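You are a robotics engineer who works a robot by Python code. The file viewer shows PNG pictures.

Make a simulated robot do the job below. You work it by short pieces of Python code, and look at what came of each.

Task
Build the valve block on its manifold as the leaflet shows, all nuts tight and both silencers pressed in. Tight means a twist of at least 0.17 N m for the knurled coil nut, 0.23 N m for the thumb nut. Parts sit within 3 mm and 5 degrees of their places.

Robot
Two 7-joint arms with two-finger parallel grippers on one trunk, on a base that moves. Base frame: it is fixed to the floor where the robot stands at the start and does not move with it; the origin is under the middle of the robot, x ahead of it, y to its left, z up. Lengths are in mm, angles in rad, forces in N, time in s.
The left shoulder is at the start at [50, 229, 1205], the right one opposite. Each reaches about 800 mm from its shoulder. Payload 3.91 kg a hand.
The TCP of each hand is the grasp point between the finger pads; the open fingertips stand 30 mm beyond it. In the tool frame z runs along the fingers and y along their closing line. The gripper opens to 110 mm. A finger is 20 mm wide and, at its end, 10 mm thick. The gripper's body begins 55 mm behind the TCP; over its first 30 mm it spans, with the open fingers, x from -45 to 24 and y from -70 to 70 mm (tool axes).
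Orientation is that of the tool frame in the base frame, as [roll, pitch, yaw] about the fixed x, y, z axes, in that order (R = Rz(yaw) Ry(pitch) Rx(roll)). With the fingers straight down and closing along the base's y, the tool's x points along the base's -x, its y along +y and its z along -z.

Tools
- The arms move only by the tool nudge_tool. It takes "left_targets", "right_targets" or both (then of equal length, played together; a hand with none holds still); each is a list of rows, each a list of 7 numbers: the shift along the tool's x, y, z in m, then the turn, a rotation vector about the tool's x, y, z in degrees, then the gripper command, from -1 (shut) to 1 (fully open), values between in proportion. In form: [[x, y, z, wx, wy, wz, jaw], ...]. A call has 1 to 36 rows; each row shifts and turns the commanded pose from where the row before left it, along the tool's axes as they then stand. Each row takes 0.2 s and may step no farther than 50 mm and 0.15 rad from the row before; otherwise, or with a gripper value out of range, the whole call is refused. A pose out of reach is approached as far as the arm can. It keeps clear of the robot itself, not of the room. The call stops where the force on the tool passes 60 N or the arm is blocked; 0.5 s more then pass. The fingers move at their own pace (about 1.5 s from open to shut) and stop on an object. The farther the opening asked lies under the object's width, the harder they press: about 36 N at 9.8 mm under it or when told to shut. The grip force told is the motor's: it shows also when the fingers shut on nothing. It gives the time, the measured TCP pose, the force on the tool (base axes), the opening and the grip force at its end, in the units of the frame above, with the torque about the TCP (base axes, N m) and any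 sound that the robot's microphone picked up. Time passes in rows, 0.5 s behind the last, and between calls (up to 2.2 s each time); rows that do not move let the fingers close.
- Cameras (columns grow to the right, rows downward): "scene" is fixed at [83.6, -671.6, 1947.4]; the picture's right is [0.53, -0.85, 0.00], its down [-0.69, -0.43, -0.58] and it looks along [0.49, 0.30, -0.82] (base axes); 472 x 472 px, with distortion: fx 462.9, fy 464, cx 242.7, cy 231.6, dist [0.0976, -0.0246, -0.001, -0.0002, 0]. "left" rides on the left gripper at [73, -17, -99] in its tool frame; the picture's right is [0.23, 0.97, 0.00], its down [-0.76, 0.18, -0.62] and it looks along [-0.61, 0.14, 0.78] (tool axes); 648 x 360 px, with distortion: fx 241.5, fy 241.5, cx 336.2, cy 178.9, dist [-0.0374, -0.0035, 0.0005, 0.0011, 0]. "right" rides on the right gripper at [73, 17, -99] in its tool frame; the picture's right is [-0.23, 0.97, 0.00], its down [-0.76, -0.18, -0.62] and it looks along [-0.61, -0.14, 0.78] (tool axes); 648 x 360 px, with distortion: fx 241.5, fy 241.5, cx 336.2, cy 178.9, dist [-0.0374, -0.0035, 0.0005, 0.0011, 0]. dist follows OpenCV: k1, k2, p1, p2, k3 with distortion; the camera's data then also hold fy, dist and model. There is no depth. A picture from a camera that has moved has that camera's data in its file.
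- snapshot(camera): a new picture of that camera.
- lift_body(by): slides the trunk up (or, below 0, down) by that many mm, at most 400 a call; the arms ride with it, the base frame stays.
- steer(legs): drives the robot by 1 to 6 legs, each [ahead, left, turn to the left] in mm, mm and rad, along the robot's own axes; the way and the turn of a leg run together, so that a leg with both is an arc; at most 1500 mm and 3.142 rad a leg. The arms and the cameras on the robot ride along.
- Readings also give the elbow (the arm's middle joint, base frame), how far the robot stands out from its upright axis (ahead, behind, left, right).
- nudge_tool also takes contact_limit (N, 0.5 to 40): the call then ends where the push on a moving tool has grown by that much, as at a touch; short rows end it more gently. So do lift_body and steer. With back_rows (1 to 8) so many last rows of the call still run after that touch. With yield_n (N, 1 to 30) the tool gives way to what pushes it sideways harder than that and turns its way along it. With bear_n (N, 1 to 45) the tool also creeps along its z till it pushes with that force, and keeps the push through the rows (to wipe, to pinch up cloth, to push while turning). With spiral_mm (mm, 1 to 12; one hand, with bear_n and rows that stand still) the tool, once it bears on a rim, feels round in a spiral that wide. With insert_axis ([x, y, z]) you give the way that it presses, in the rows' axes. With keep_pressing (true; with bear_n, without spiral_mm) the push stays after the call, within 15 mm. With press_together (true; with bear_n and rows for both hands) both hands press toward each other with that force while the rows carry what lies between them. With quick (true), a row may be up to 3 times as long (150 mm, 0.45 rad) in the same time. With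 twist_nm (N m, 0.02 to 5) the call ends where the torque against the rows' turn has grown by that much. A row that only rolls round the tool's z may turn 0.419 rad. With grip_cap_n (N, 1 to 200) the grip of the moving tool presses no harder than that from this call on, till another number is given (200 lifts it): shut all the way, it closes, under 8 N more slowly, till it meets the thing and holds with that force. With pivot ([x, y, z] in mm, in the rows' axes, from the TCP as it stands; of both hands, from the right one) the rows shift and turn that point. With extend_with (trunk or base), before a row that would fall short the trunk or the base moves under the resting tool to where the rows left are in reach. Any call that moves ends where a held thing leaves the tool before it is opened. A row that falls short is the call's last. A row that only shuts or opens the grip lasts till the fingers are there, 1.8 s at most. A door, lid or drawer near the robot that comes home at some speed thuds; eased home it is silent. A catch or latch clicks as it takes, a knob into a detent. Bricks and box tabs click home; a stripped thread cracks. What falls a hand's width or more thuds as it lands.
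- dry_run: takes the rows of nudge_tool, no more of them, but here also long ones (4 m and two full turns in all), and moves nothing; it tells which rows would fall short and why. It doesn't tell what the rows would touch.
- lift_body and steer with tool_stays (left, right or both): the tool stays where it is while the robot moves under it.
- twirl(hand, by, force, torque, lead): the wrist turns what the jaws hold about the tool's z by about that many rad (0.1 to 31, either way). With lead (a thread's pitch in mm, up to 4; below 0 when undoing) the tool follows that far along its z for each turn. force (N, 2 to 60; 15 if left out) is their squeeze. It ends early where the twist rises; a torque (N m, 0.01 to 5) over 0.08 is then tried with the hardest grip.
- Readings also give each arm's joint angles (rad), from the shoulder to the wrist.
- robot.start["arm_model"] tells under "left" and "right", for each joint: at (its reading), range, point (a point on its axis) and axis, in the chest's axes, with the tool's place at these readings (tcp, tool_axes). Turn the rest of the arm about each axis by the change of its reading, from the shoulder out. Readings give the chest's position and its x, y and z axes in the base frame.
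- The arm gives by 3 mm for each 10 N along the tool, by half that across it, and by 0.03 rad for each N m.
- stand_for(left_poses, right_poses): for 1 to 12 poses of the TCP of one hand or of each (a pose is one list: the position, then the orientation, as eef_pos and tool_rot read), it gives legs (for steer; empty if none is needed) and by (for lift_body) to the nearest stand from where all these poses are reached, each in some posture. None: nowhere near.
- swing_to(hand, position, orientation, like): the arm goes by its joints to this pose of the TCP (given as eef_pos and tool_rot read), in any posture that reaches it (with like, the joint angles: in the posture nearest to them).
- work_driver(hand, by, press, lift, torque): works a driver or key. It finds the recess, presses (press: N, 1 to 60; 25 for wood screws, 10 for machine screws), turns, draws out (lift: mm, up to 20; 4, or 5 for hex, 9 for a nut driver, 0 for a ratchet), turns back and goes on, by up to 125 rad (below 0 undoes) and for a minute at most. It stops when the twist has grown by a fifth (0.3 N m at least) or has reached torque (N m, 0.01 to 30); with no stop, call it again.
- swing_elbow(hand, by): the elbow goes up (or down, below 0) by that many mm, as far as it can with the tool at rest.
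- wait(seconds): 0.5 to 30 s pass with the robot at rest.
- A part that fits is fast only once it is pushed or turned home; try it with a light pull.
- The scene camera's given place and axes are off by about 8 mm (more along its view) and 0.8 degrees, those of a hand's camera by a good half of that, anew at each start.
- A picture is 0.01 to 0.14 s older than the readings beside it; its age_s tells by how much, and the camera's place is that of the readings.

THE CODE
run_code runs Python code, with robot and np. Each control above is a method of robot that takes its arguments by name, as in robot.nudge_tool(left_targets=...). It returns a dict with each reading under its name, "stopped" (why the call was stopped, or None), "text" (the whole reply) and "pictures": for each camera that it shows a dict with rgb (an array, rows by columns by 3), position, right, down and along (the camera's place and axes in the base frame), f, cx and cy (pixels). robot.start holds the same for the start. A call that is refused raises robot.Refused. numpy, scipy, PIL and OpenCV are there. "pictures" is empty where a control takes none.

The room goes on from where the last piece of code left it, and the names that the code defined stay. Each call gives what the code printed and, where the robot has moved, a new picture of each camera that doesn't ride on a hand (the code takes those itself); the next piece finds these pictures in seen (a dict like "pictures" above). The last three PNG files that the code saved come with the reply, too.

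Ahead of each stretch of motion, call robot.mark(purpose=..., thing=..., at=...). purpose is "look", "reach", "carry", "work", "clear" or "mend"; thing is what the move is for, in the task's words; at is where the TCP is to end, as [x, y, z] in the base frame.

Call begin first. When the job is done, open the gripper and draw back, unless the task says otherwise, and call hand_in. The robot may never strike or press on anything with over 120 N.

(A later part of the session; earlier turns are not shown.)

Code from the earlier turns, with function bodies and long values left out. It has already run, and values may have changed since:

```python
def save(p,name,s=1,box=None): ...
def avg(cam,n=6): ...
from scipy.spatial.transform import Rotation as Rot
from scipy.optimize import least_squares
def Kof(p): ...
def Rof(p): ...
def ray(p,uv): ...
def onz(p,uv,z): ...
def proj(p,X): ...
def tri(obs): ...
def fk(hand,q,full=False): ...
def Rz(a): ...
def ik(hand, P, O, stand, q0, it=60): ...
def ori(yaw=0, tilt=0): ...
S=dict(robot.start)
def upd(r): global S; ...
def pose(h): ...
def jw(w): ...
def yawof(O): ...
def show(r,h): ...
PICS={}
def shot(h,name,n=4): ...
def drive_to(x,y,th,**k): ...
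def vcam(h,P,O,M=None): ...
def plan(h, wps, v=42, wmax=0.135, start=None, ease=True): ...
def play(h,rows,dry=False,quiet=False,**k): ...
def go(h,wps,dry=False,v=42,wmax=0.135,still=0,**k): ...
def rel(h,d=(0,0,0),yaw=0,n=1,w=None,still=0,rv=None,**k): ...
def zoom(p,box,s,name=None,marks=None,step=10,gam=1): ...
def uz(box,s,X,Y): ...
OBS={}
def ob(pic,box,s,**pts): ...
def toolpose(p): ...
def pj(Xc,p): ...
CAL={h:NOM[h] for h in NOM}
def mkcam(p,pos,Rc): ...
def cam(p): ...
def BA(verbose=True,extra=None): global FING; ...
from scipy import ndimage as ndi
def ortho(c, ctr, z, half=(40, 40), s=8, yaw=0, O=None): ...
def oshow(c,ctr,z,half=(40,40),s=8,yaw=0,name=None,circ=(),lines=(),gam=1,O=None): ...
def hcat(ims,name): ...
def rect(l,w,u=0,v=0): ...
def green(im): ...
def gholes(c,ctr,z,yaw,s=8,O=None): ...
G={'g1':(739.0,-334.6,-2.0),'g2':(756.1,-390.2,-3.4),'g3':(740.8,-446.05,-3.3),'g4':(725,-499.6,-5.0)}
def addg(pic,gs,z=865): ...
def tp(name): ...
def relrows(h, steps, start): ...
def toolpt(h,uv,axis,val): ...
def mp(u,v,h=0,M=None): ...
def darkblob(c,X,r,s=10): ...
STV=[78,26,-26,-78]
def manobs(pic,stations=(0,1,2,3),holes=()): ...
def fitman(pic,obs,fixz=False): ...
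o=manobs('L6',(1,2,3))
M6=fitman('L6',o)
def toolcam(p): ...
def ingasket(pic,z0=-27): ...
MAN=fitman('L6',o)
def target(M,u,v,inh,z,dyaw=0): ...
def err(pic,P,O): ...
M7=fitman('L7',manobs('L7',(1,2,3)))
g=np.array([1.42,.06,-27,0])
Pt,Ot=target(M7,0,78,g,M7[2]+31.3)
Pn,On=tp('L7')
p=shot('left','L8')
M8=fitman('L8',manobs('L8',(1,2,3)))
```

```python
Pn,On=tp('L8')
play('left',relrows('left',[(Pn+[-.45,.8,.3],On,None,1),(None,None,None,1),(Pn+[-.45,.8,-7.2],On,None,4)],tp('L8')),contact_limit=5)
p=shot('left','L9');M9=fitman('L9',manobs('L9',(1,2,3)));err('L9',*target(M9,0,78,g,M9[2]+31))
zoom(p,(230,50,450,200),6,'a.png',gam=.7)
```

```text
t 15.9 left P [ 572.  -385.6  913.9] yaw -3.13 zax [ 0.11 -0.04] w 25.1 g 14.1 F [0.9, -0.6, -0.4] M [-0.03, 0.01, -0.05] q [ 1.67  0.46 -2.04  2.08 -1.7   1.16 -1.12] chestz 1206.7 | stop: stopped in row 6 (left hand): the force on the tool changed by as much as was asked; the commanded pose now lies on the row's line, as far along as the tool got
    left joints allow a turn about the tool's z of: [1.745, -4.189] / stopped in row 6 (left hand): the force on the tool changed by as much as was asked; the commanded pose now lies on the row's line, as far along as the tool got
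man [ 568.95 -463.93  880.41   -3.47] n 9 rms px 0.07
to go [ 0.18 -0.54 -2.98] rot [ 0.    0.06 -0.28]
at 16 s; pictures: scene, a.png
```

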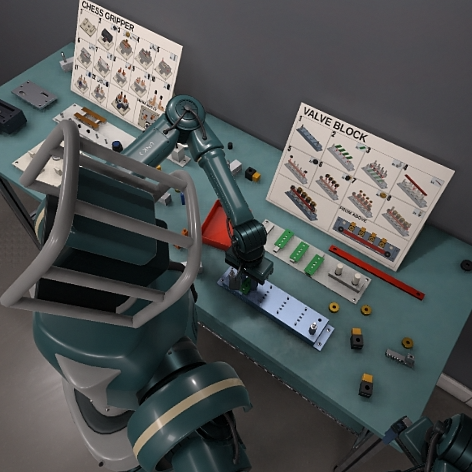

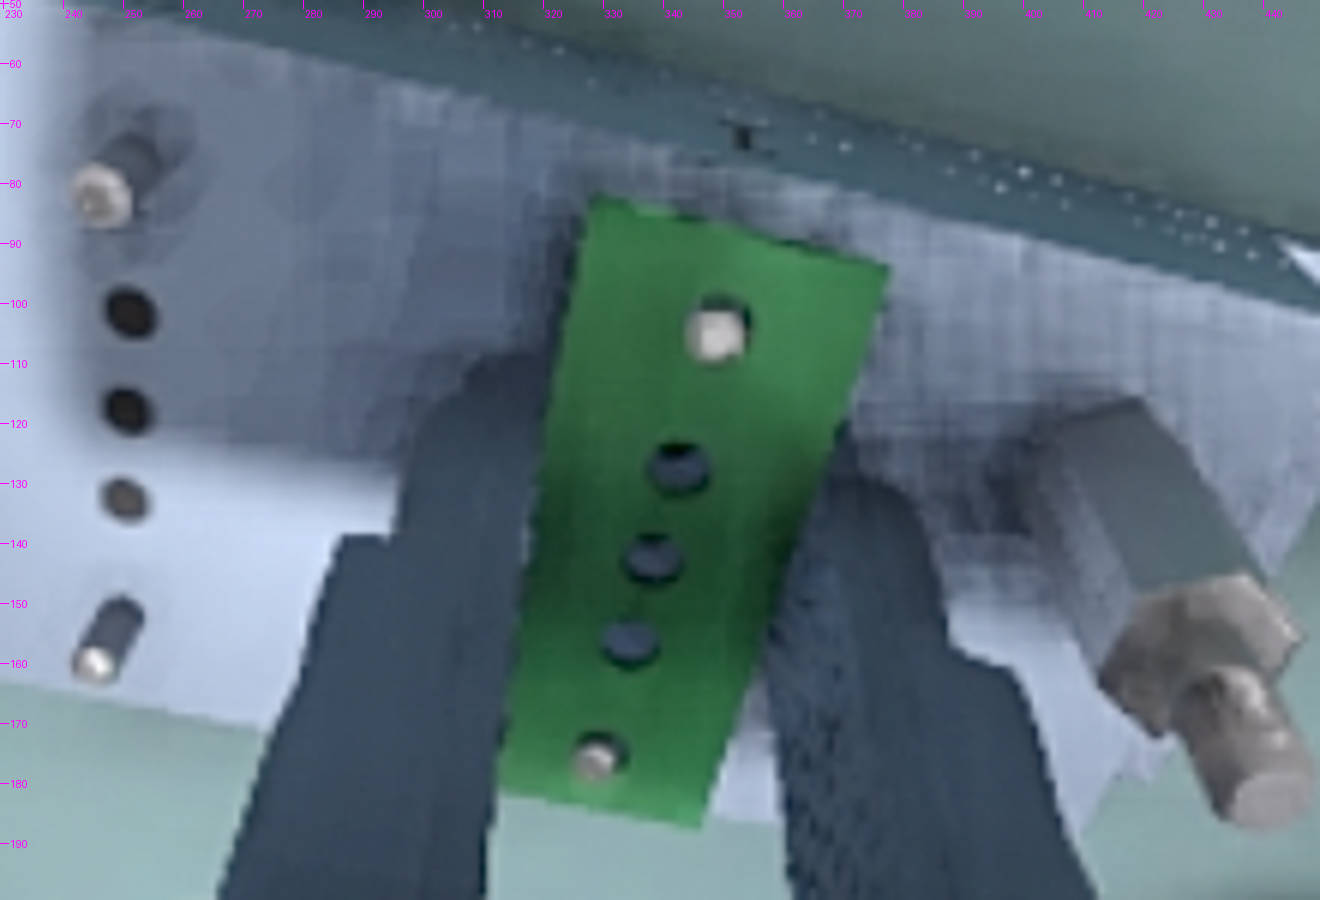

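```python
Pn,On=tp('L9')
play('left',relrows('left',[(Pn+[.1,-.35,-2.6],On,None,2),(None,None,36,1)],tp('L9')))
for n in ('g2','g3','g4'):
    h=gholes(cam('L4'),G[n],866,G[n][2]);k=np.array([-24,-10,0,10,24.]);print(n,h[:,:3].round(1).tolist())
    kk=np.array([k[np.argmin(abs(k-u))] for u in h[:,0]]);sl=np.polyfit(kk,h[:,1],1);c0=np.array([G[n][0],G[n][1],0])+Rz(np.radians(G[n][2]))@[np.median(h[:,0]-kk),sl[1],0]
    G[n]=(c0[0],c0[1],G[n][2]+np.degrees(sl[0]));print(G[n])
def pick_gasket(n,name):
    x,y,a=G[n];P,O=pose('left')
    robot.mark(purpose='reach',thing=name,at=[x,y,891.5])
    mid=(P+[x,y,0])/2;mid[2]=950
    rows=plan('left',[(P+[0,0,24],None,38),(mid,None),((x-1,y,918),ori(a)),((x,y,898),ori(a))]);
    rows+=relrows('left',[((x,y,891.3),ori(a),38,2)],(np.array([x,y,898.]),ori(a)))
    return play('left',rows)
pick_gasket('g2','second gasket')
p=shot('left','La');print(tp('La')[0]);print(gholes(toolcam(p),(0,0),866-tp('La')[0][2],0));save(p,'l.png',2)
```

```text
t 16.8 left P [ 570.7 -385.8  911.4] yaw -3.24 zax [-0.05  0.21] w 36.3 g 0.1 F [0.0, 0.9, 0.1] M [-0.04, -0.04, 0.01] q [ 1.67  0.45 -2.04  2.08 -1.7   1.16 -1.11] chestz 1206.7 | stop: None
    left joints allow a turn about the tool's z of: [1.92, -4.189]
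g2 [[23.5, -0.4, 4.6], [9.4, -0.6, 5.1], [-0.5, -0.4, 4.9], [-10.5, -0.4, 5.1], [-24.4, -0.3, 5.3]]
(np.float64(755.5624687268437), np.float64(-390.5701087690432), np.float64(-3.564867263461315))
g3 [[23.6, -0.2, 4.5], [9.7, -0.2, 4.7], [-0.3, -0.1, 4.8], [-10.1, -0.0, 4.8], [-24.2, 0.0, 5.0]]
(np.float64(740.4848962159158), np.float64(-446.15013417783047), np.float64(-3.6664913265970993))
g4 [[23.6, 0.7, 4.4], [9.7, 0.7, 4.5], [-0.1, 0.6, 4.4], [-10.1, 0.7, 4.2], [-23.3, 0.7, 3.4]]
(np.float64(724.9182597398724), np.float64(-498.9062685690473), np.float64(-4.996286380288534))
t 18.9 left P [ 757.  -389.6  893.6] yaw -3.24 zax [ 0.06 -0.03] w 38.0 g 0.0 F [-0.1, -0.4, 0.2] M [0.02, 0.01, -0.02] q [ 1.58  0.5  -2.    1.46 -1.51  1.16 -1.8 ] chestz 1206.0 | stop: None
    left joints allow a turn about the tool's z of: [1.047, -4.887]
[ 756.51 -391.11  893.79]
[[ 22.98   0.88   4.27  22.98   0.88 -27.79]
 [  8.96   0.81   4.43   8.96   0.81 -27.79]
 [ -0.91   1.03   3.79  -0.91   1.03 -27.79]
 [-11.07   0.98   4.86 -11.07   0.98 -27.79]
 [-25.05   1.13   4.94 -25.05   1.13 -27.79]]
at 19 s; pictures: scene, l.png
```

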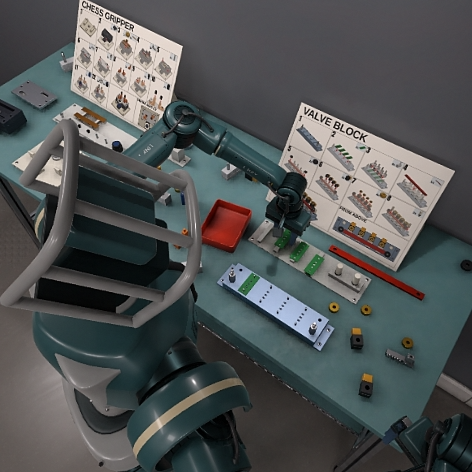

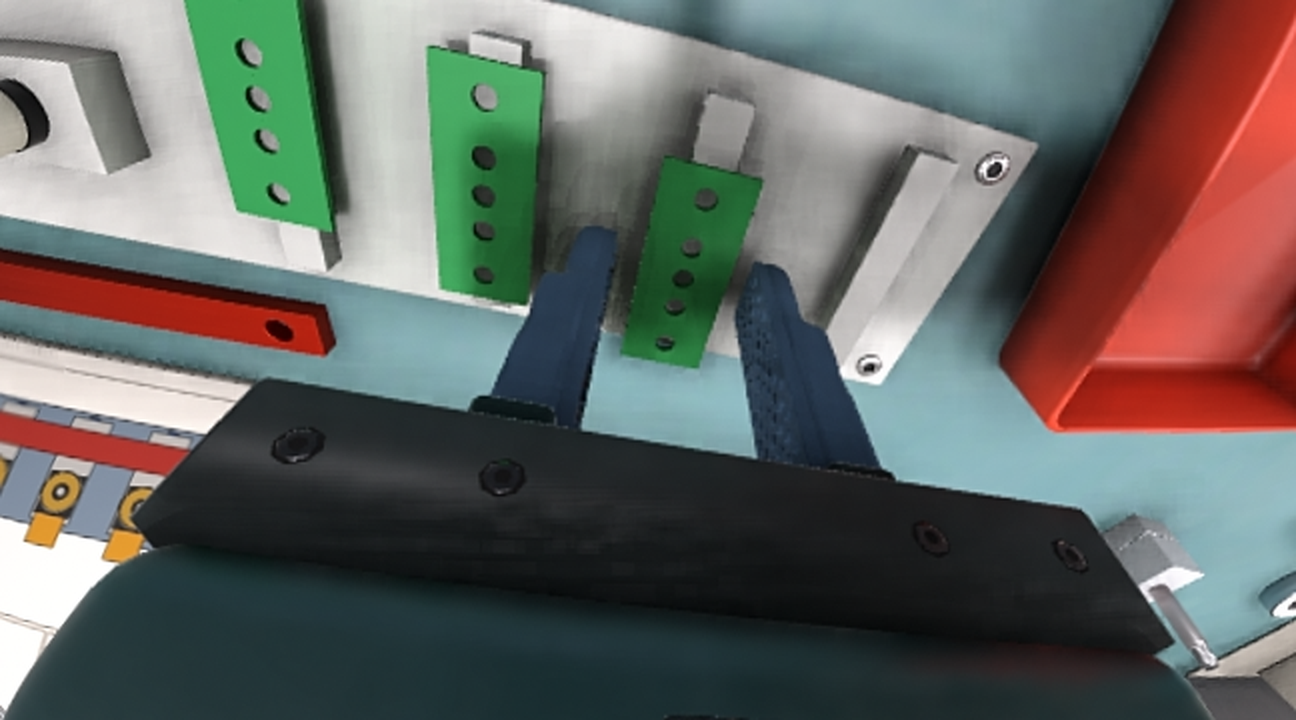

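```python
def grip_carry_gasket(pic,name,i,dz,dy):
    Pn,On=tp(pic)
    play('left',relrows('left',[(Pn+[0,dy,dz],On,None,1),(None,None,0,1)],tp(pic)),grip_cap_n=15)
    p=shot('left',pic+'g');g=ingasket(pic+'g',866-tp(pic+'g')[0][2])
    assert 23<S['left_width']<27
    Pt,Ot=target(MAN,0,STV[i],g,MAN[2]+42.5)
    robot.mark(purpose='carry',thing=name,at=[Pt[0],Pt[1],911.5])
    P,O=pose('left');mid=(P+Pt)/2;mid[2]=945
    rows=plan('left',[(P+[-2,0,22],None),(mid,None),(Pt+[2,0,14],Ot),(Pt,Ot)],start=tp(pic+'g'))
    play('left',rows);p=shot('left',pic+'h');return g
def manfit_any(pic,st): return fitman(pic,manobs(pic,st))
g=grip_carry_gasket('La','second gasket',1,-1.8,.8)
M=manfit_any('Lah',(2,3));g2=ingasket('Lah',g[2]);err('Lah',*target(M,0,26,g2,M[2]+31))
zoom(PICS['Lah'],(130,20,470,200),4,'a.png',gam=.7)
```

```text
t 20.0 left P [ 757.  -389.7  890.5] yaw -3.59 zax [0.06 0.03] w 25.4 g 12.3 F [0.3, 0.7, -0.8] M [-0.03, 0.0, 0.0] q [ 1.58  0.5  -2.    1.47 -1.51  1.15 -1.81] chestz 1206.0 | stop: None
    left joints allow a turn about the tool's z of: [1.047, -4.887]
gasket in hand [ -0.96  -0.05 -24.79   0.19] 5 [ 0.1 -1.1 -0.1  1.  -0.3  0.8  0.4 -0.3 -0.  -0.3 -0.1]
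t 21.9 left P [ 572.4 -436.4  923. ] yaw -3.59 zax [0.06 0.03] w 25.3 g 13.9 F [-0.4, -0.2, 0.0] M [-0.01, 0.01, 0.03] q [ 1.66  0.31 -1.98  1.92 -1.62  1.18 -1.15] chestz 1207.9 | stop: None
    left joints allow a turn about the tool's z of: [1.745, -4.189]
man [ 569.1  -463.01  880.2    -3.56] n 6 rms px 0.06
gasket in hand [ -0.52   0.19 -25.86  -0.18] 5 [ 0.3  0.5  0.6  0.2 -1.8 -0.5 -1.9  0.6  2.7 -0.7 -1.5]
to go [ -0.21  -0.93 -12.07] rot [-0.    0.03  0.22]
at 22 s; pictures: scene, a.png
```

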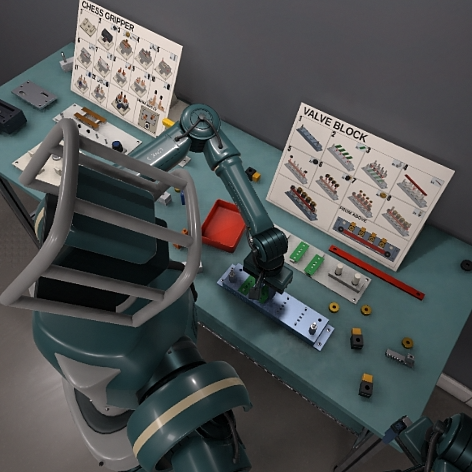

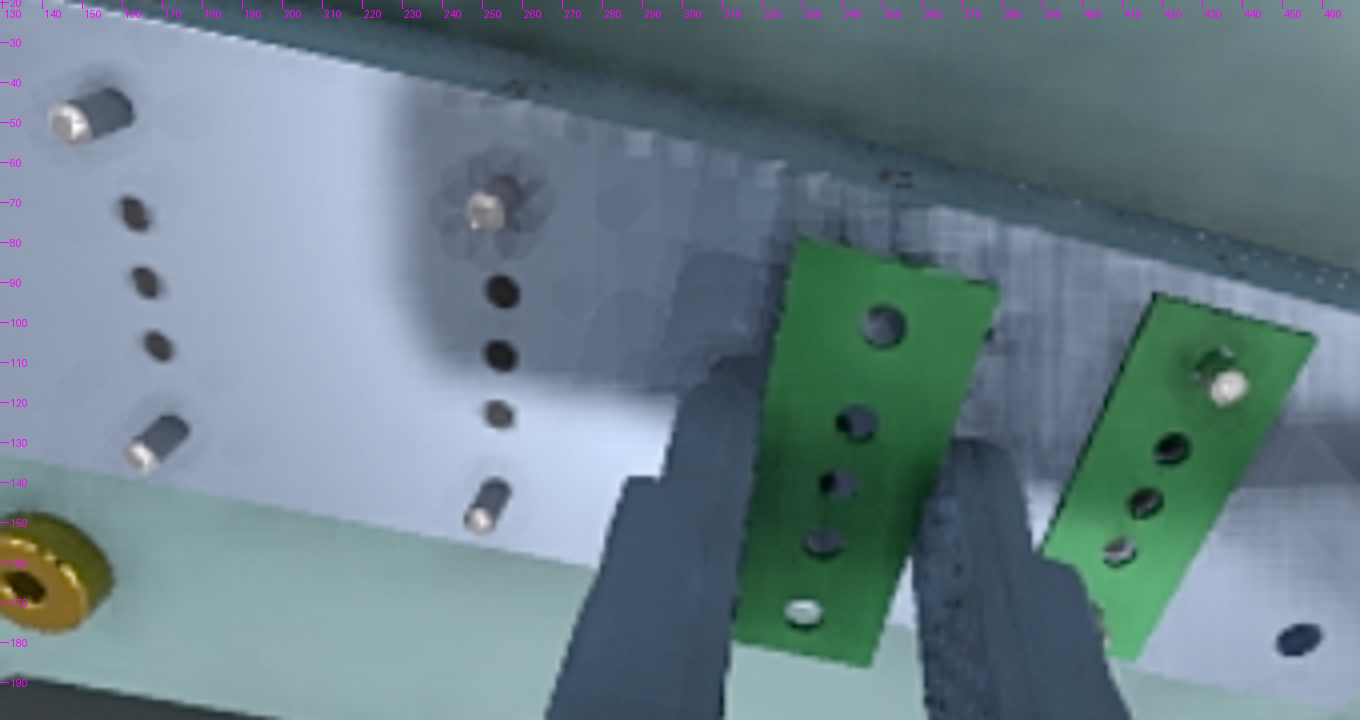

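```python
def seat_gasket(pic,M,i,g,st):
    Pt,Ot=target(M,0,STV[i],g,M[2]+31.2);Pn,On=tp(pic)
    r=play('left',relrows('left',[([Pt[0],Pt[1],Pn[2]-2],Ot,None,1),(Pt,Ot,None,4)],tp(pic)),contact_limit=9)
    p=shot('left',pic+'s');M2=manfit_any(pic+'s',st);e,_=err(pic+'s',*target(M2,0,STV[i],g,M2[2]+31))
    zoom(p,(230,50,450,200),5,'a.png',gam=.7);return e
seat_gasket('Lah',M,1,np.array([-.8,0.05,-25.2,0]),(2,3))
```

```text
t 23.2 left P [ 570.6 -435.9  911.3] yaw -3.59 zax [-0.06  0.04] w 25.3 g 13.8 F [0.6, 1.2, 0.7] M [0.0, 0.0, -0.01] q [ 1.64  0.3  -2.    1.91 -1.65  1.17 -1.15] chestz 1207.9 | stop: None
    left joints allow a turn about the tool's z of: [1.745, -4.189]
man [ 568.76 -463.48  880.36   -3.53] n 6 rms px 0.08
to go [0.44 0.08 0.6 ] rot [-0.   -0.06  0.07]
at 23 s; pictures: scene, a.png
```

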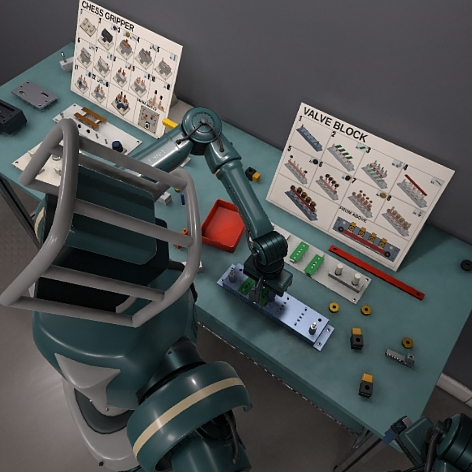

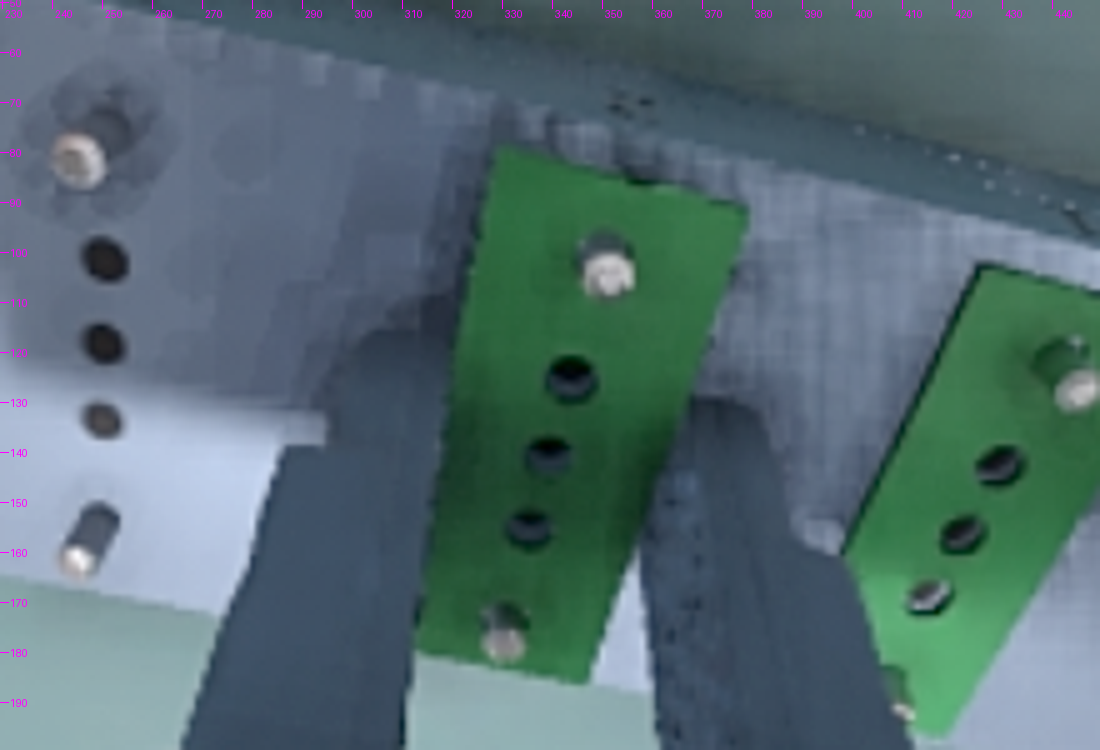

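```python
play('left',[[0]*6+[jw(36)]],quiet=True)
pick_gasket('g3','third gasket')
p=shot('left','Lb');print(tp('Lb')[0]);h=gholes(toolcam(p),(0,0),866-tp('Lb')[0][2],0);print(h);save(p,'l.png',2)
```

```text
t 25.9 left P [ 741.1 -448.6  889.2] yaw -3.59 zax [0.06 0.03] w 38.1 g 0.1 F [-0.6, -0.5, 0.0] M [-0.01, 0.0, 0.01] q [ 1.56  0.33 -1.96  1.34 -1.49  1.18 -1.76] chestz 1203.3 | stop: None
    left joints allow a turn about the tool's z of: [1.222, -4.887]
[ 740.87 -448.29  889.55]
[[ 23.14   3.     4.76  23.14   3.   -23.55]
 [  9.11   3.03   4.11   9.11   3.03 -23.55]
 [ -0.64   3.04   3.75  -0.64   3.04 -23.55]
 [-10.51   2.95   4.32 -10.51   2.95 -23.55]
 [-24.48   2.96   4.78 -24.48   2.96 -23.55]]
at 26 s; pictures: scene, l.png
```

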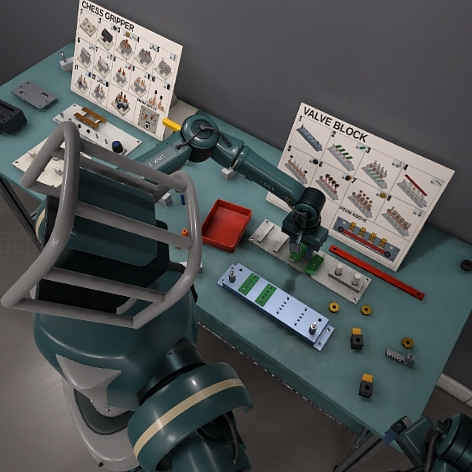

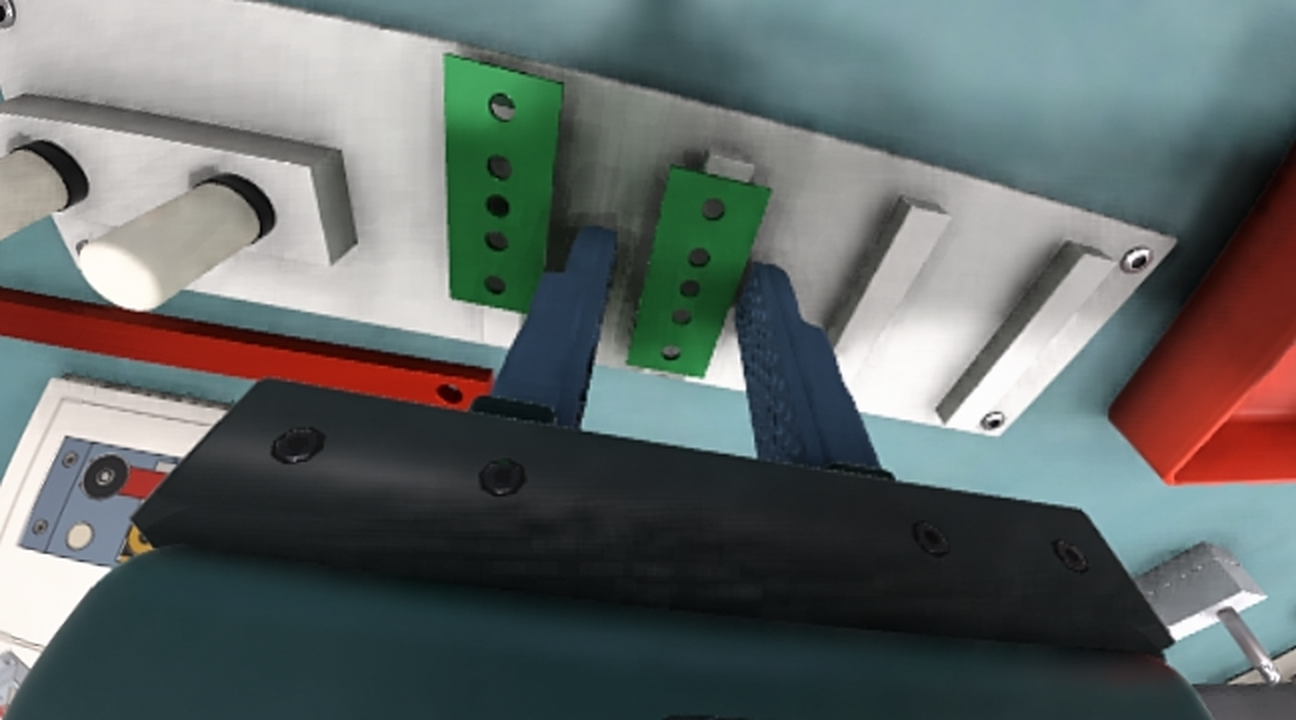

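```python
def manobs(pic,stations=(0,1,2,3),holes=(),gask=()):
    c=cam(pic);out=[]
    l=[('p%d%s'%(i+1,n),(u,STV[i],0),2.5) for i in stations for n,u in zip('abc',(-10,0,10))]+[('hole'+k,(HOLE[0],HOLE[1]*(1 if k=='L' else -1),0),HOLE[2]) for k in holes]
    for n,q,r in l:
        X=mp(*q);uv=proj(c,X)[0]
        if not(6<uv[0]<642 and 6<uv[1]<354): continue
        b=darkblob(c,X,r)
        if b: out.append((n,q,proj(c,b[0])[0],b[1]))
    for i in gask:
        h=gholes(c,mp(0,STV[i]),MAN[2]+1.5,MAN[3])
        for r in h:
            u=min((-10,0,10),key=lambda k:abs(k-r[0]))
            if abs(u-r[0])<2.5 and r[2]>3.8: out.append(('gk',(u,STV[i],1.5),proj(c,r[3:6])[0],r[2]))
    return out
def tom(X,M=None):
    M=MAN if M is None else M;return Rz(-np.radians(M[3]))@(np.array(X)-M[:3])
for pic,k,M in [('L6','R',MAN),('Lah','L',fitman('Lah',manobs('Lah',(2,3))))]:
    b=darkblob(cam(pic),mp(21,120 if k=='L' else -120,M=M),3.8);print(k,tom(b[0],M),b[1])
g=grip_carry_gasket('Lb','third gasket',2,1.5,2.7)
HOLE=(22,120,3.8)
M=fitman('Lbh',manobs('Lbh',(3,),'LR'));g2=ingasket('Lbh',g[2]);err('Lbh',*target(M,0,-26,g2,M[2]+31))
zoom(PICS['Lbh'],(130,20,470,200),4,'a.png',gam=.7)
```

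```text
man [ 569.1  -463.01  880.2    -3.56] n 6 rms px 0.06
R [  21.85 -119.55    0.  ] 7.8322845495640765
L [ 21.87 120.19  -0.  ] 8.118842973659447
t 27.2 left P [ 740.6 -446.7  890.4] yaw -3.59 zax [0.06 0.03] w 25.3 g 13.7 F [0.7, 0.2, 1.0] M [-0.02, 0.03, 0.02] q [ 1.56  0.34 -1.96  1.35 -1.49  1.18 -1.76] chestz 1203.3 | stop: None
    left joints allow a turn about the tool's z of: [1.222, -4.887]
gasket in hand [ -0.14  -0.05 -25.28   0.  ] 5 [-0.1  0.1  0.5 -0.2 -0.5  0.2  0.1 -0.4 -0.   0.3  0.1]
t 29.0 left P [ 569.1 -488.1  923.9] yaw -3.53 zax [ 0.17 -0.04] w 25.5 g 13.3 F [0.5, 0.0, 0.2] M [0.01, -0.04, 0.01] q [ 1.64  0.16 -1.95  1.74 -1.57  1.2  -1.18] chestz 1206.8 | stop: None
    left joints allow a turn about the tool's z of: [1.745, -4.189]
man [ 569.4  -463.56  880.84   -3.55] n 5 rms px 0.12
gasket in hand [ -0.02   0.07 -25.58  -0.1 ] 5 [ 0.2  0.4  0.9  0.1 -1.7 -0.1 -1.7 -0.5  1.5  0.1 -0.4]
to go [ -0.68  -1.32 -12.2 ] rot [0.04 0.14 0.11]
at 29 s; pictures: scene, a.png
```

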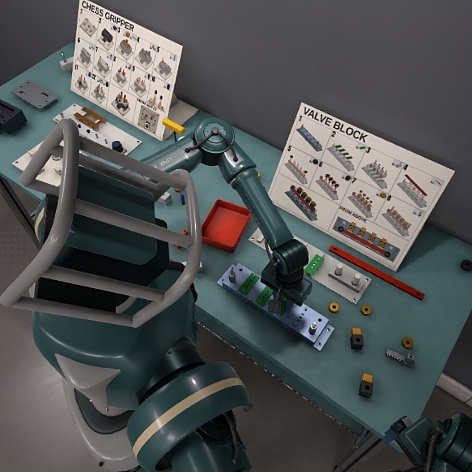

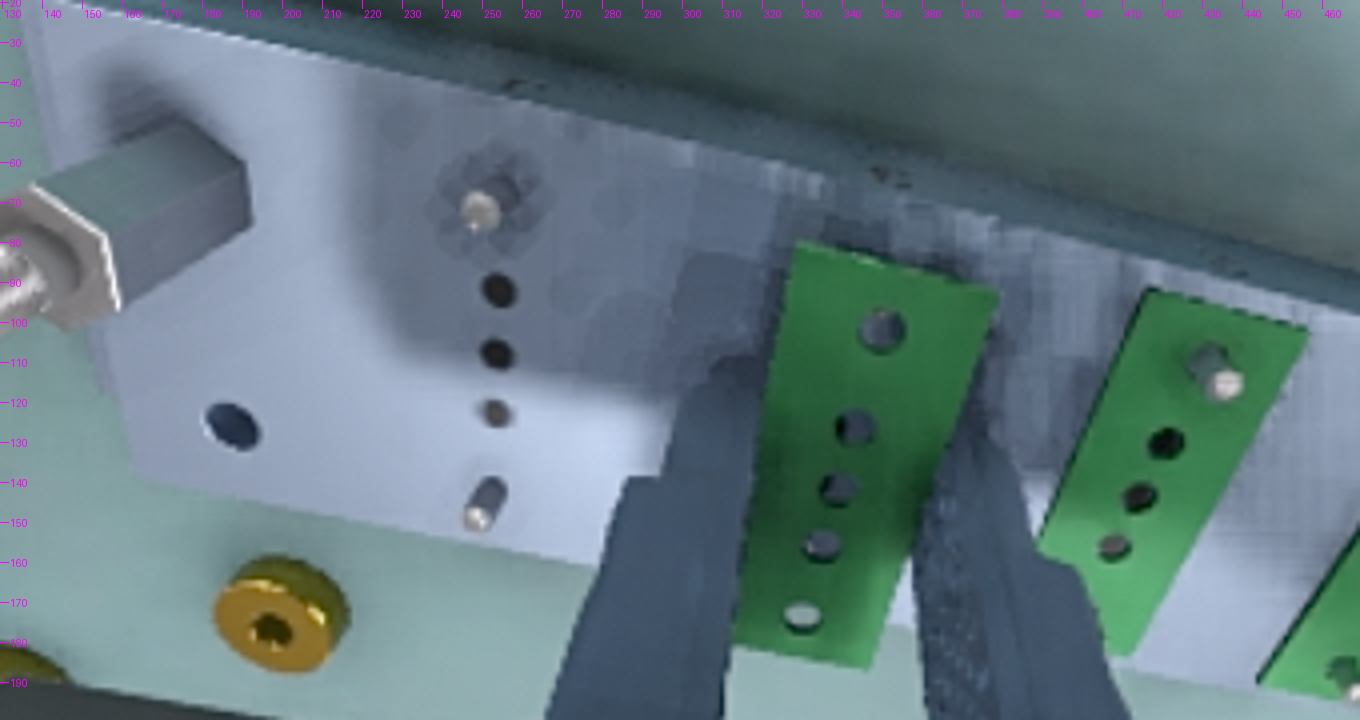

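```python
HOLE=(22,120,4)
def manfit_any(pic,st): return fitman(pic,manobs(pic,st,'LR',gask=GK))
GK=(0,1)
e=seat_gasket('Lbh',M,2,g,(3,))
```

```text
t 30.5 left P [ 568.9 -489.9  910.1] yaw -3.47 zax [-0.41 -0.12] w 25.5 g 13.5 F [-0.5, 0.3, -0.3] M [0.03, 0.0, 0.03] q [ 1.61  0.15 -1.96  1.72 -1.58  1.18 -1.19] chestz 1206.7 | stop: None
    left joints allow a turn about the tool's z of: [1.745, -4.189]
man [ 568.87 -463.68  879.64   -3.42] n 6 rms px 0.20
to go [-0.86  0.27  0.65] rot [ 0.14 -0.39  0.15]
at 30 s; pictures: scene, a.png
```

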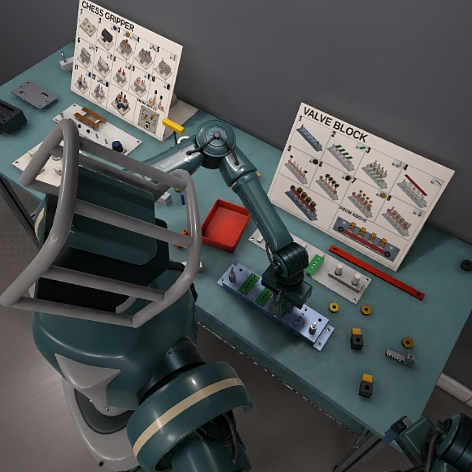

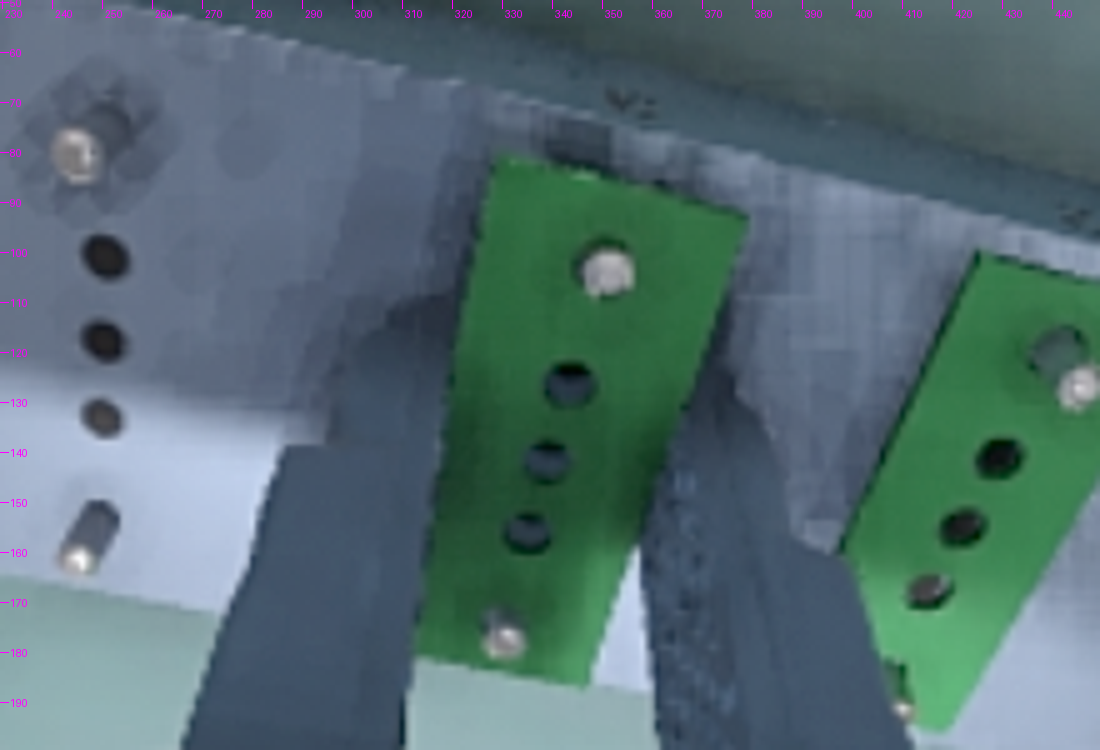

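```python
play('left',[[0]*6+[jw(36)]],quiet=True)
pick_gasket('g4','fourth gasket')
p=shot('left','Lc');print(tp('Lc')[0]);h=gholes(toolcam(p),(0,0),866-tp('Lc')[0][2],0);print(h);save(p,'l.png',2)
```

```text
t 33.2 left P [ 724.1 -499.5  893.1] yaw -4.96 zax [0.18 0.13] w 38.1 g 0.1 F [0.1, -0.4, 0.2] M [0.02, 0.01, -0.01] q [ 1.53  0.18 -1.93  1.2  -1.48  1.22 -1.77] chestz 1205.8 | stop: None
    left joints allow a turn about the tool's z of: [1.222, -4.887]
[ 723.88 -500.09  892.71]
[[ 23.26   0.46   4.3   23.26   0.46 -26.71]
 [  9.47   0.46   4.6    9.47   0.46 -26.71]
 [ -0.43   0.53   4.28  -0.43   0.53 -26.71]
 [-10.27   0.46   4.5  -10.27   0.46 -26.71]
 [-24.02   0.4    4.07 -24.02   0.4  -26.71]]
at 33 s; pictures: scene, l.png
```

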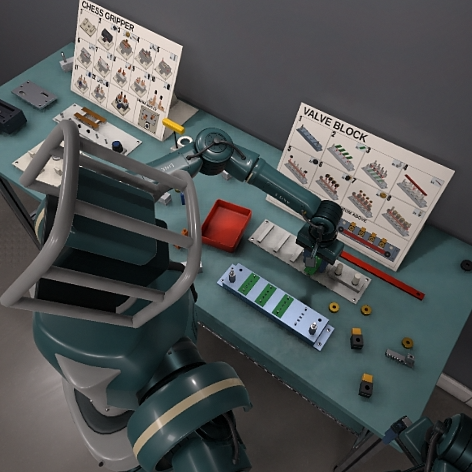

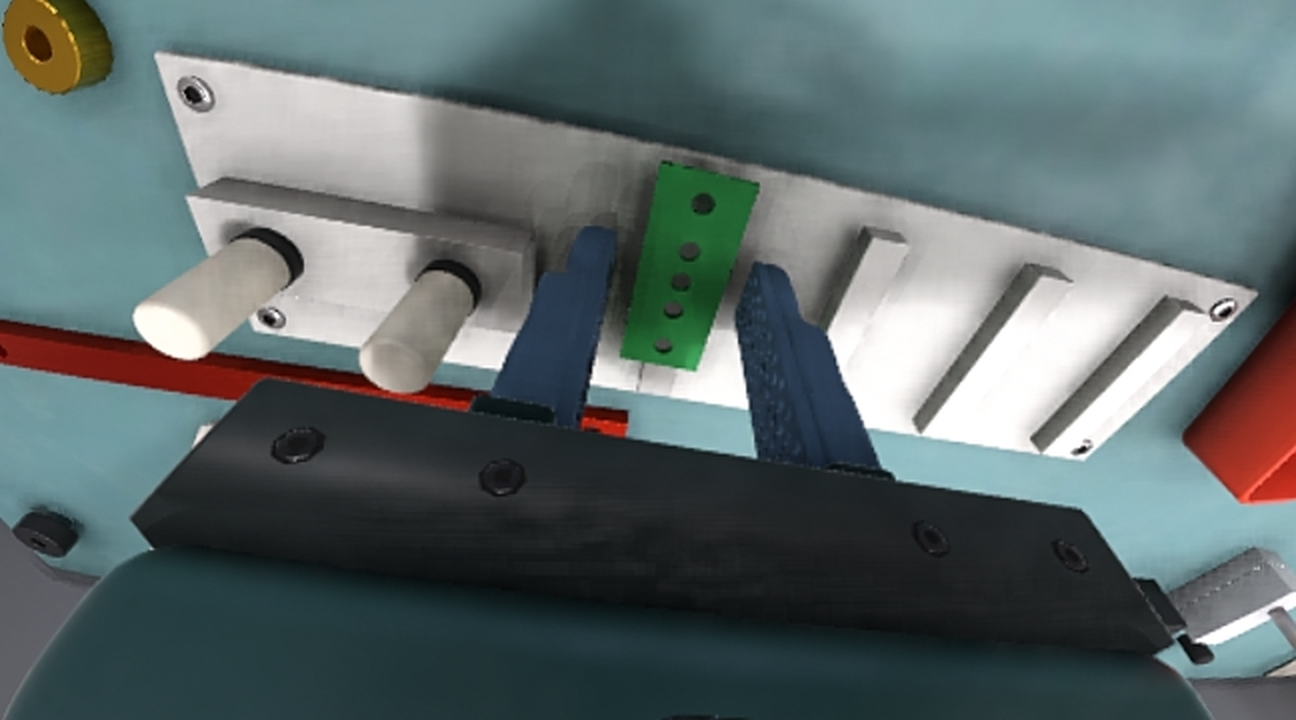

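```python
g=grip_carry_gasket('Lc','fourth gasket',3,-1,.4)
GK=(1,2)
o=manobs('Lch',(),'LR',gask=GK);print([(a[0],a[1]) for a in o])
M=fitman('Lch',o);g2=ingasket('Lch',g[2]);err('Lch',*target(M,0,-78,g2,M[2]+31))
zoom(PICS['Lch'],(130,20,570,220),3,'a.png',gam=.7)
oshow('Lch',mp(0,-60,M=M),M[2]+10,(42,70),8,M[3],'b.png',circ=[(u,v+60,2.5) for u in(-24,24) for v in STV],gam=.7)
```

```text
t 34.4 left P [ 725.4 -499.1  892.7] yaw -4.96 zax [0.18 0.13] w 25.3 g 12.9 F [0.1, 0.1, 0.6] M [-0.01, 0.0, -0.02] q [ 1.53  0.18 -1.93  1.19 -1.48  1.21 -1.77] chestz 1205.8 | stop: None
    left joints allow a turn about the tool's z of: [1.222, -4.887]
gasket in hand [  0.22  -0.03 -26.58  -0.25] 5 [ 0.2 -0.6  0.1  0.8 -0.6  1.3 -0.2 -0.5  0.4 -0.5 -0.6]
t 36.2 left P [ 564.2 -540.7  921.6] yaw -3.36 zax [ 0.06 -0.04] w 25.1 g 13.6 F [0.1, -0.1, 0.2] M [0.03, -0.02, 0.0] q [ 1.62  0.01 -1.93  1.53 -1.5   1.22 -1.25] chestz 1204.0 | stop: None
    left joints allow a turn about the tool's z of: [1.745, -4.538]
[('holeL', (22, 120, 0)), ('holeR', (22, -120, 0)), ('gk', (10, -26, 1.5)), ('gk', (0, -26, 1.5))]
man [ 568.59 -463.83  879.86   -3.56] n 4 rms px 0.21
gasket in hand [  0.37   0.21 -27.29  -0.75] 5 [-0.1  0.   1.3 -0.2 -2.5  1.2 -0.3  0.4  0.5 -1.6 -1. ]
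to go [ -0.84  -0.69 -10.09] rot [0.09 0.02 0.63]
at 36 s; pictures: scene, a.png, b.png
```

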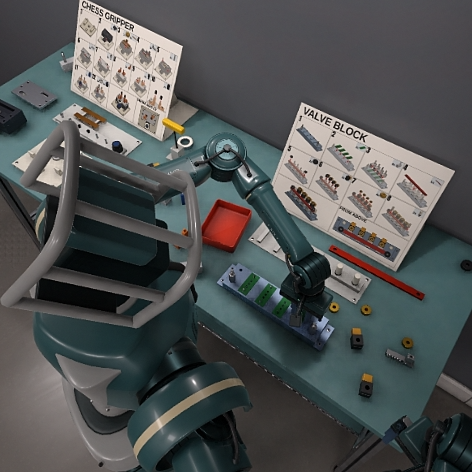

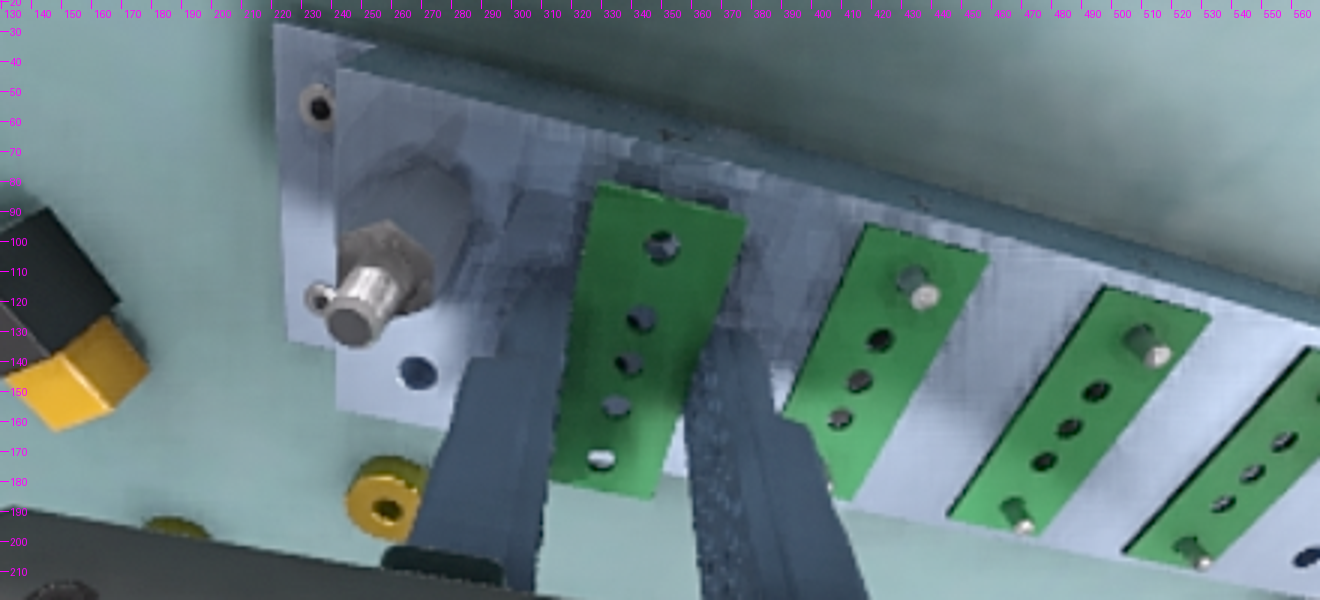

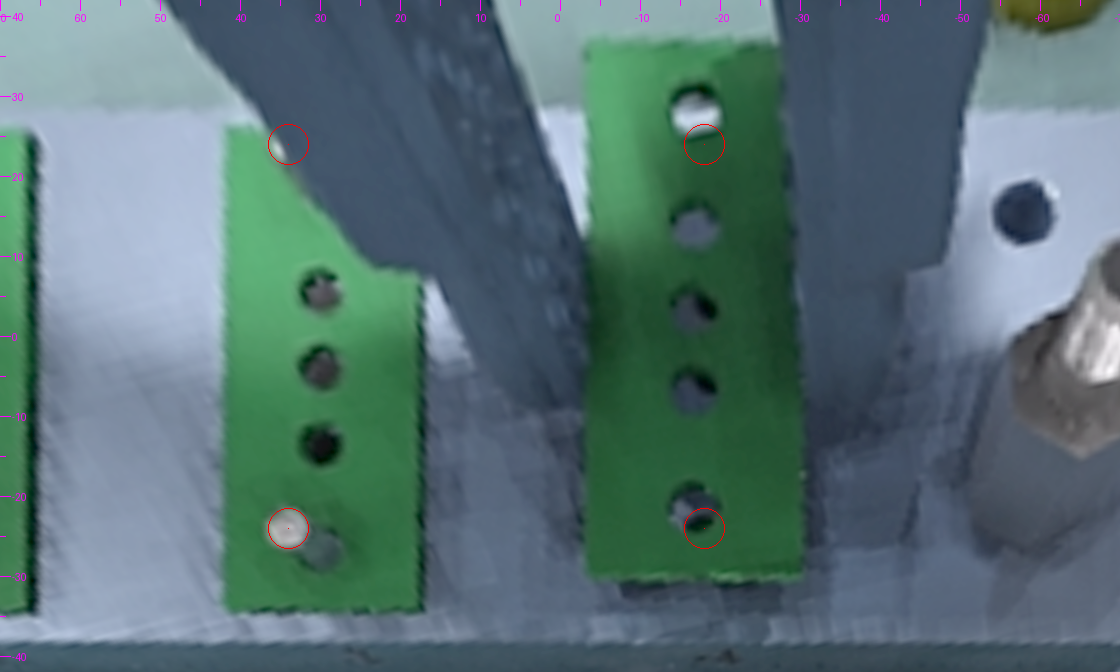

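```python
g[3]=0
e=seat_gasket('Lch',M,3,g,())
zoom(PICS['L6'],(490,40,648,170),7,'b.png')
```

```text
t 37.5 left P [ 564.  -541.8  911.7] yaw -3.36 zax [ 0.06 -0.04] w 25.1 g 12.9 F [0.0, -0.3, -0.1] M [0.04, 0.02, 0.0] q [ 1.61 -0.   -1.94  1.52 -1.51  1.2  -1.25] chestz 1204.0 | stop: None
    left joints allow a turn about the tool's z of: [1.745, -4.189]
man [ 568.87 -463.74  880.08   -3.51] n 4 rms px 0.30
to go [ 0.34  0.35 -0.7 ] rot [ 0.08  0.05 -0.11]
at 38 s; pictures: scene, a.png, b.png
```

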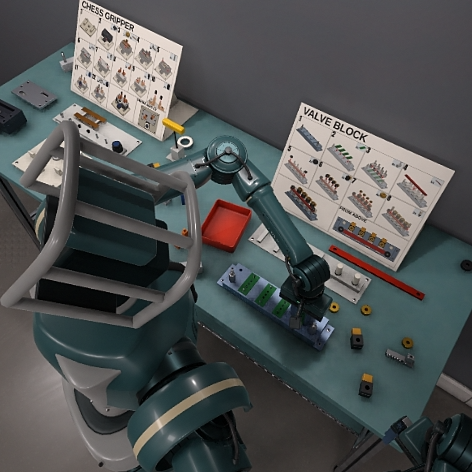

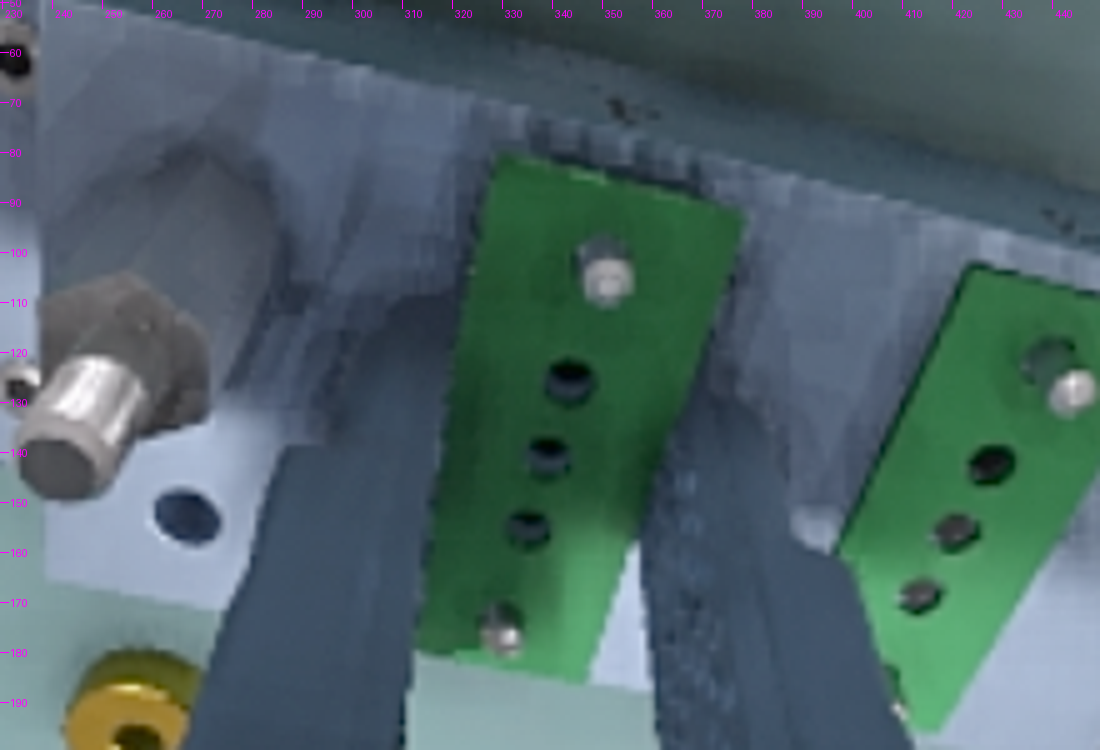

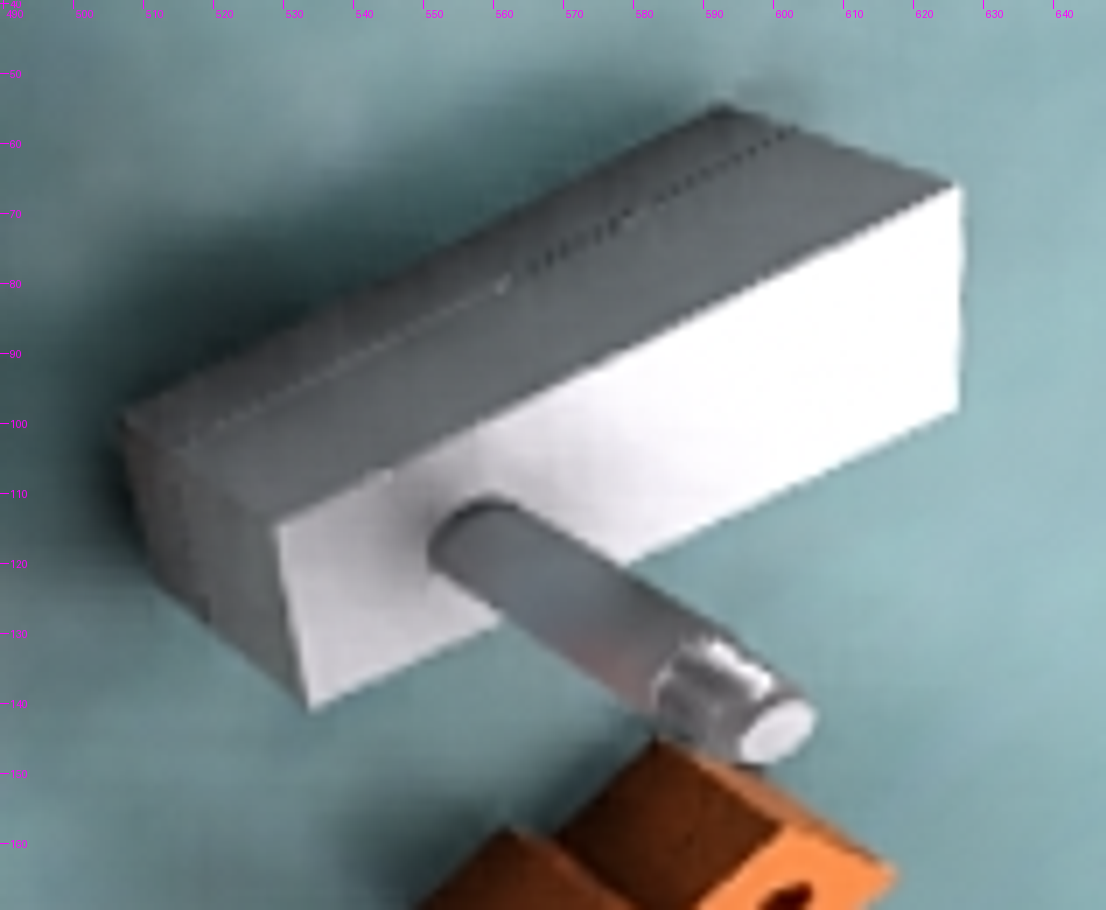

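```python
b=(490,40)
A6=[uz(b,7,*q) for q in [(278,526),(962,186),(958,408),(311,712),(778,730)]]
A1=[uz((470,0),5,*q) if q else None for q in [(235,170),None,(478,22),(286,220),(400,160)]]
AS=[uz((0,0),5,*q) for q in [(1011,1329),(892,1354),(884,1318),(1003,1294),(966,1283)]]
for a,c,d in zip(A6,A1,AS): print(tri([(cam('L6'),a),(cam('S0'),d)]+([(cam('L1'),c)] if c else [])))
print([onz(cam('L6'),uz(b,7,*q),850).round(1) for q in [(117,418),(722,103),(146,575)]])
for zz in (876,878,880): print([onz(cam('L6'),a,zz).round(1) for a in A6[:4]])
hcat([oshow('S0',(700,0),878,(70,70),4),oshow('R0',(700,0),878,(70,70),4),oshow('L0',(700,0),878,(70,70),4)],'a.png')
hcat([oshow('S0',(895,-140),878,(70,80),4),oshow('L1',(895,-140),878,(70,80),4)],'b.png')
oshow('S0',(1000,670),878,(100,100),4,name='c.png')
```

```text
(array([ 551.5 , -254.62,  882.13]), [1.49, 1.54, 0.56])
(array([ 506.75, -210.01,  882.  ]), [0.71, 0.71])
(array([ 523.81, -192.06,  881.18]), [0.44, 0.74, 0.32])
(array([ 568.46, -237.48,  882.22]), [0.17, 0.23, 0.39])
(array([ 547.19, -232.72,  918.82]), [0.25, 0.32, 0.47])
[array([ 550.9, -253.5,  850. ]), array([ 506. , -207.8,  850. ]), array([ 568. , -238.3,  850. ])]
[array([ 551.7, -249.7,  876. ]), array([ 506.2, -203.6,  876. ]), array([ 524.8, -184.9,  876. ]), array([ 570.9, -231.4,  876. ])]
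[array([ 551.1, -251.5,  878. ]), array([ 506.2, -205.9,  878. ]), array([ 524.6, -187.5,  878. ]), array([ 570.1, -233.4,  878. ])]
[array([ 550.6, -253.3,  880. ]), array([ 506.2, -208.3,  880. ]), array([ 524.3, -190.2,  880. ]), array([ 569.3, -235.5,  880. ])]
at 38 s; pictures: a.png, b.png, c.png
```

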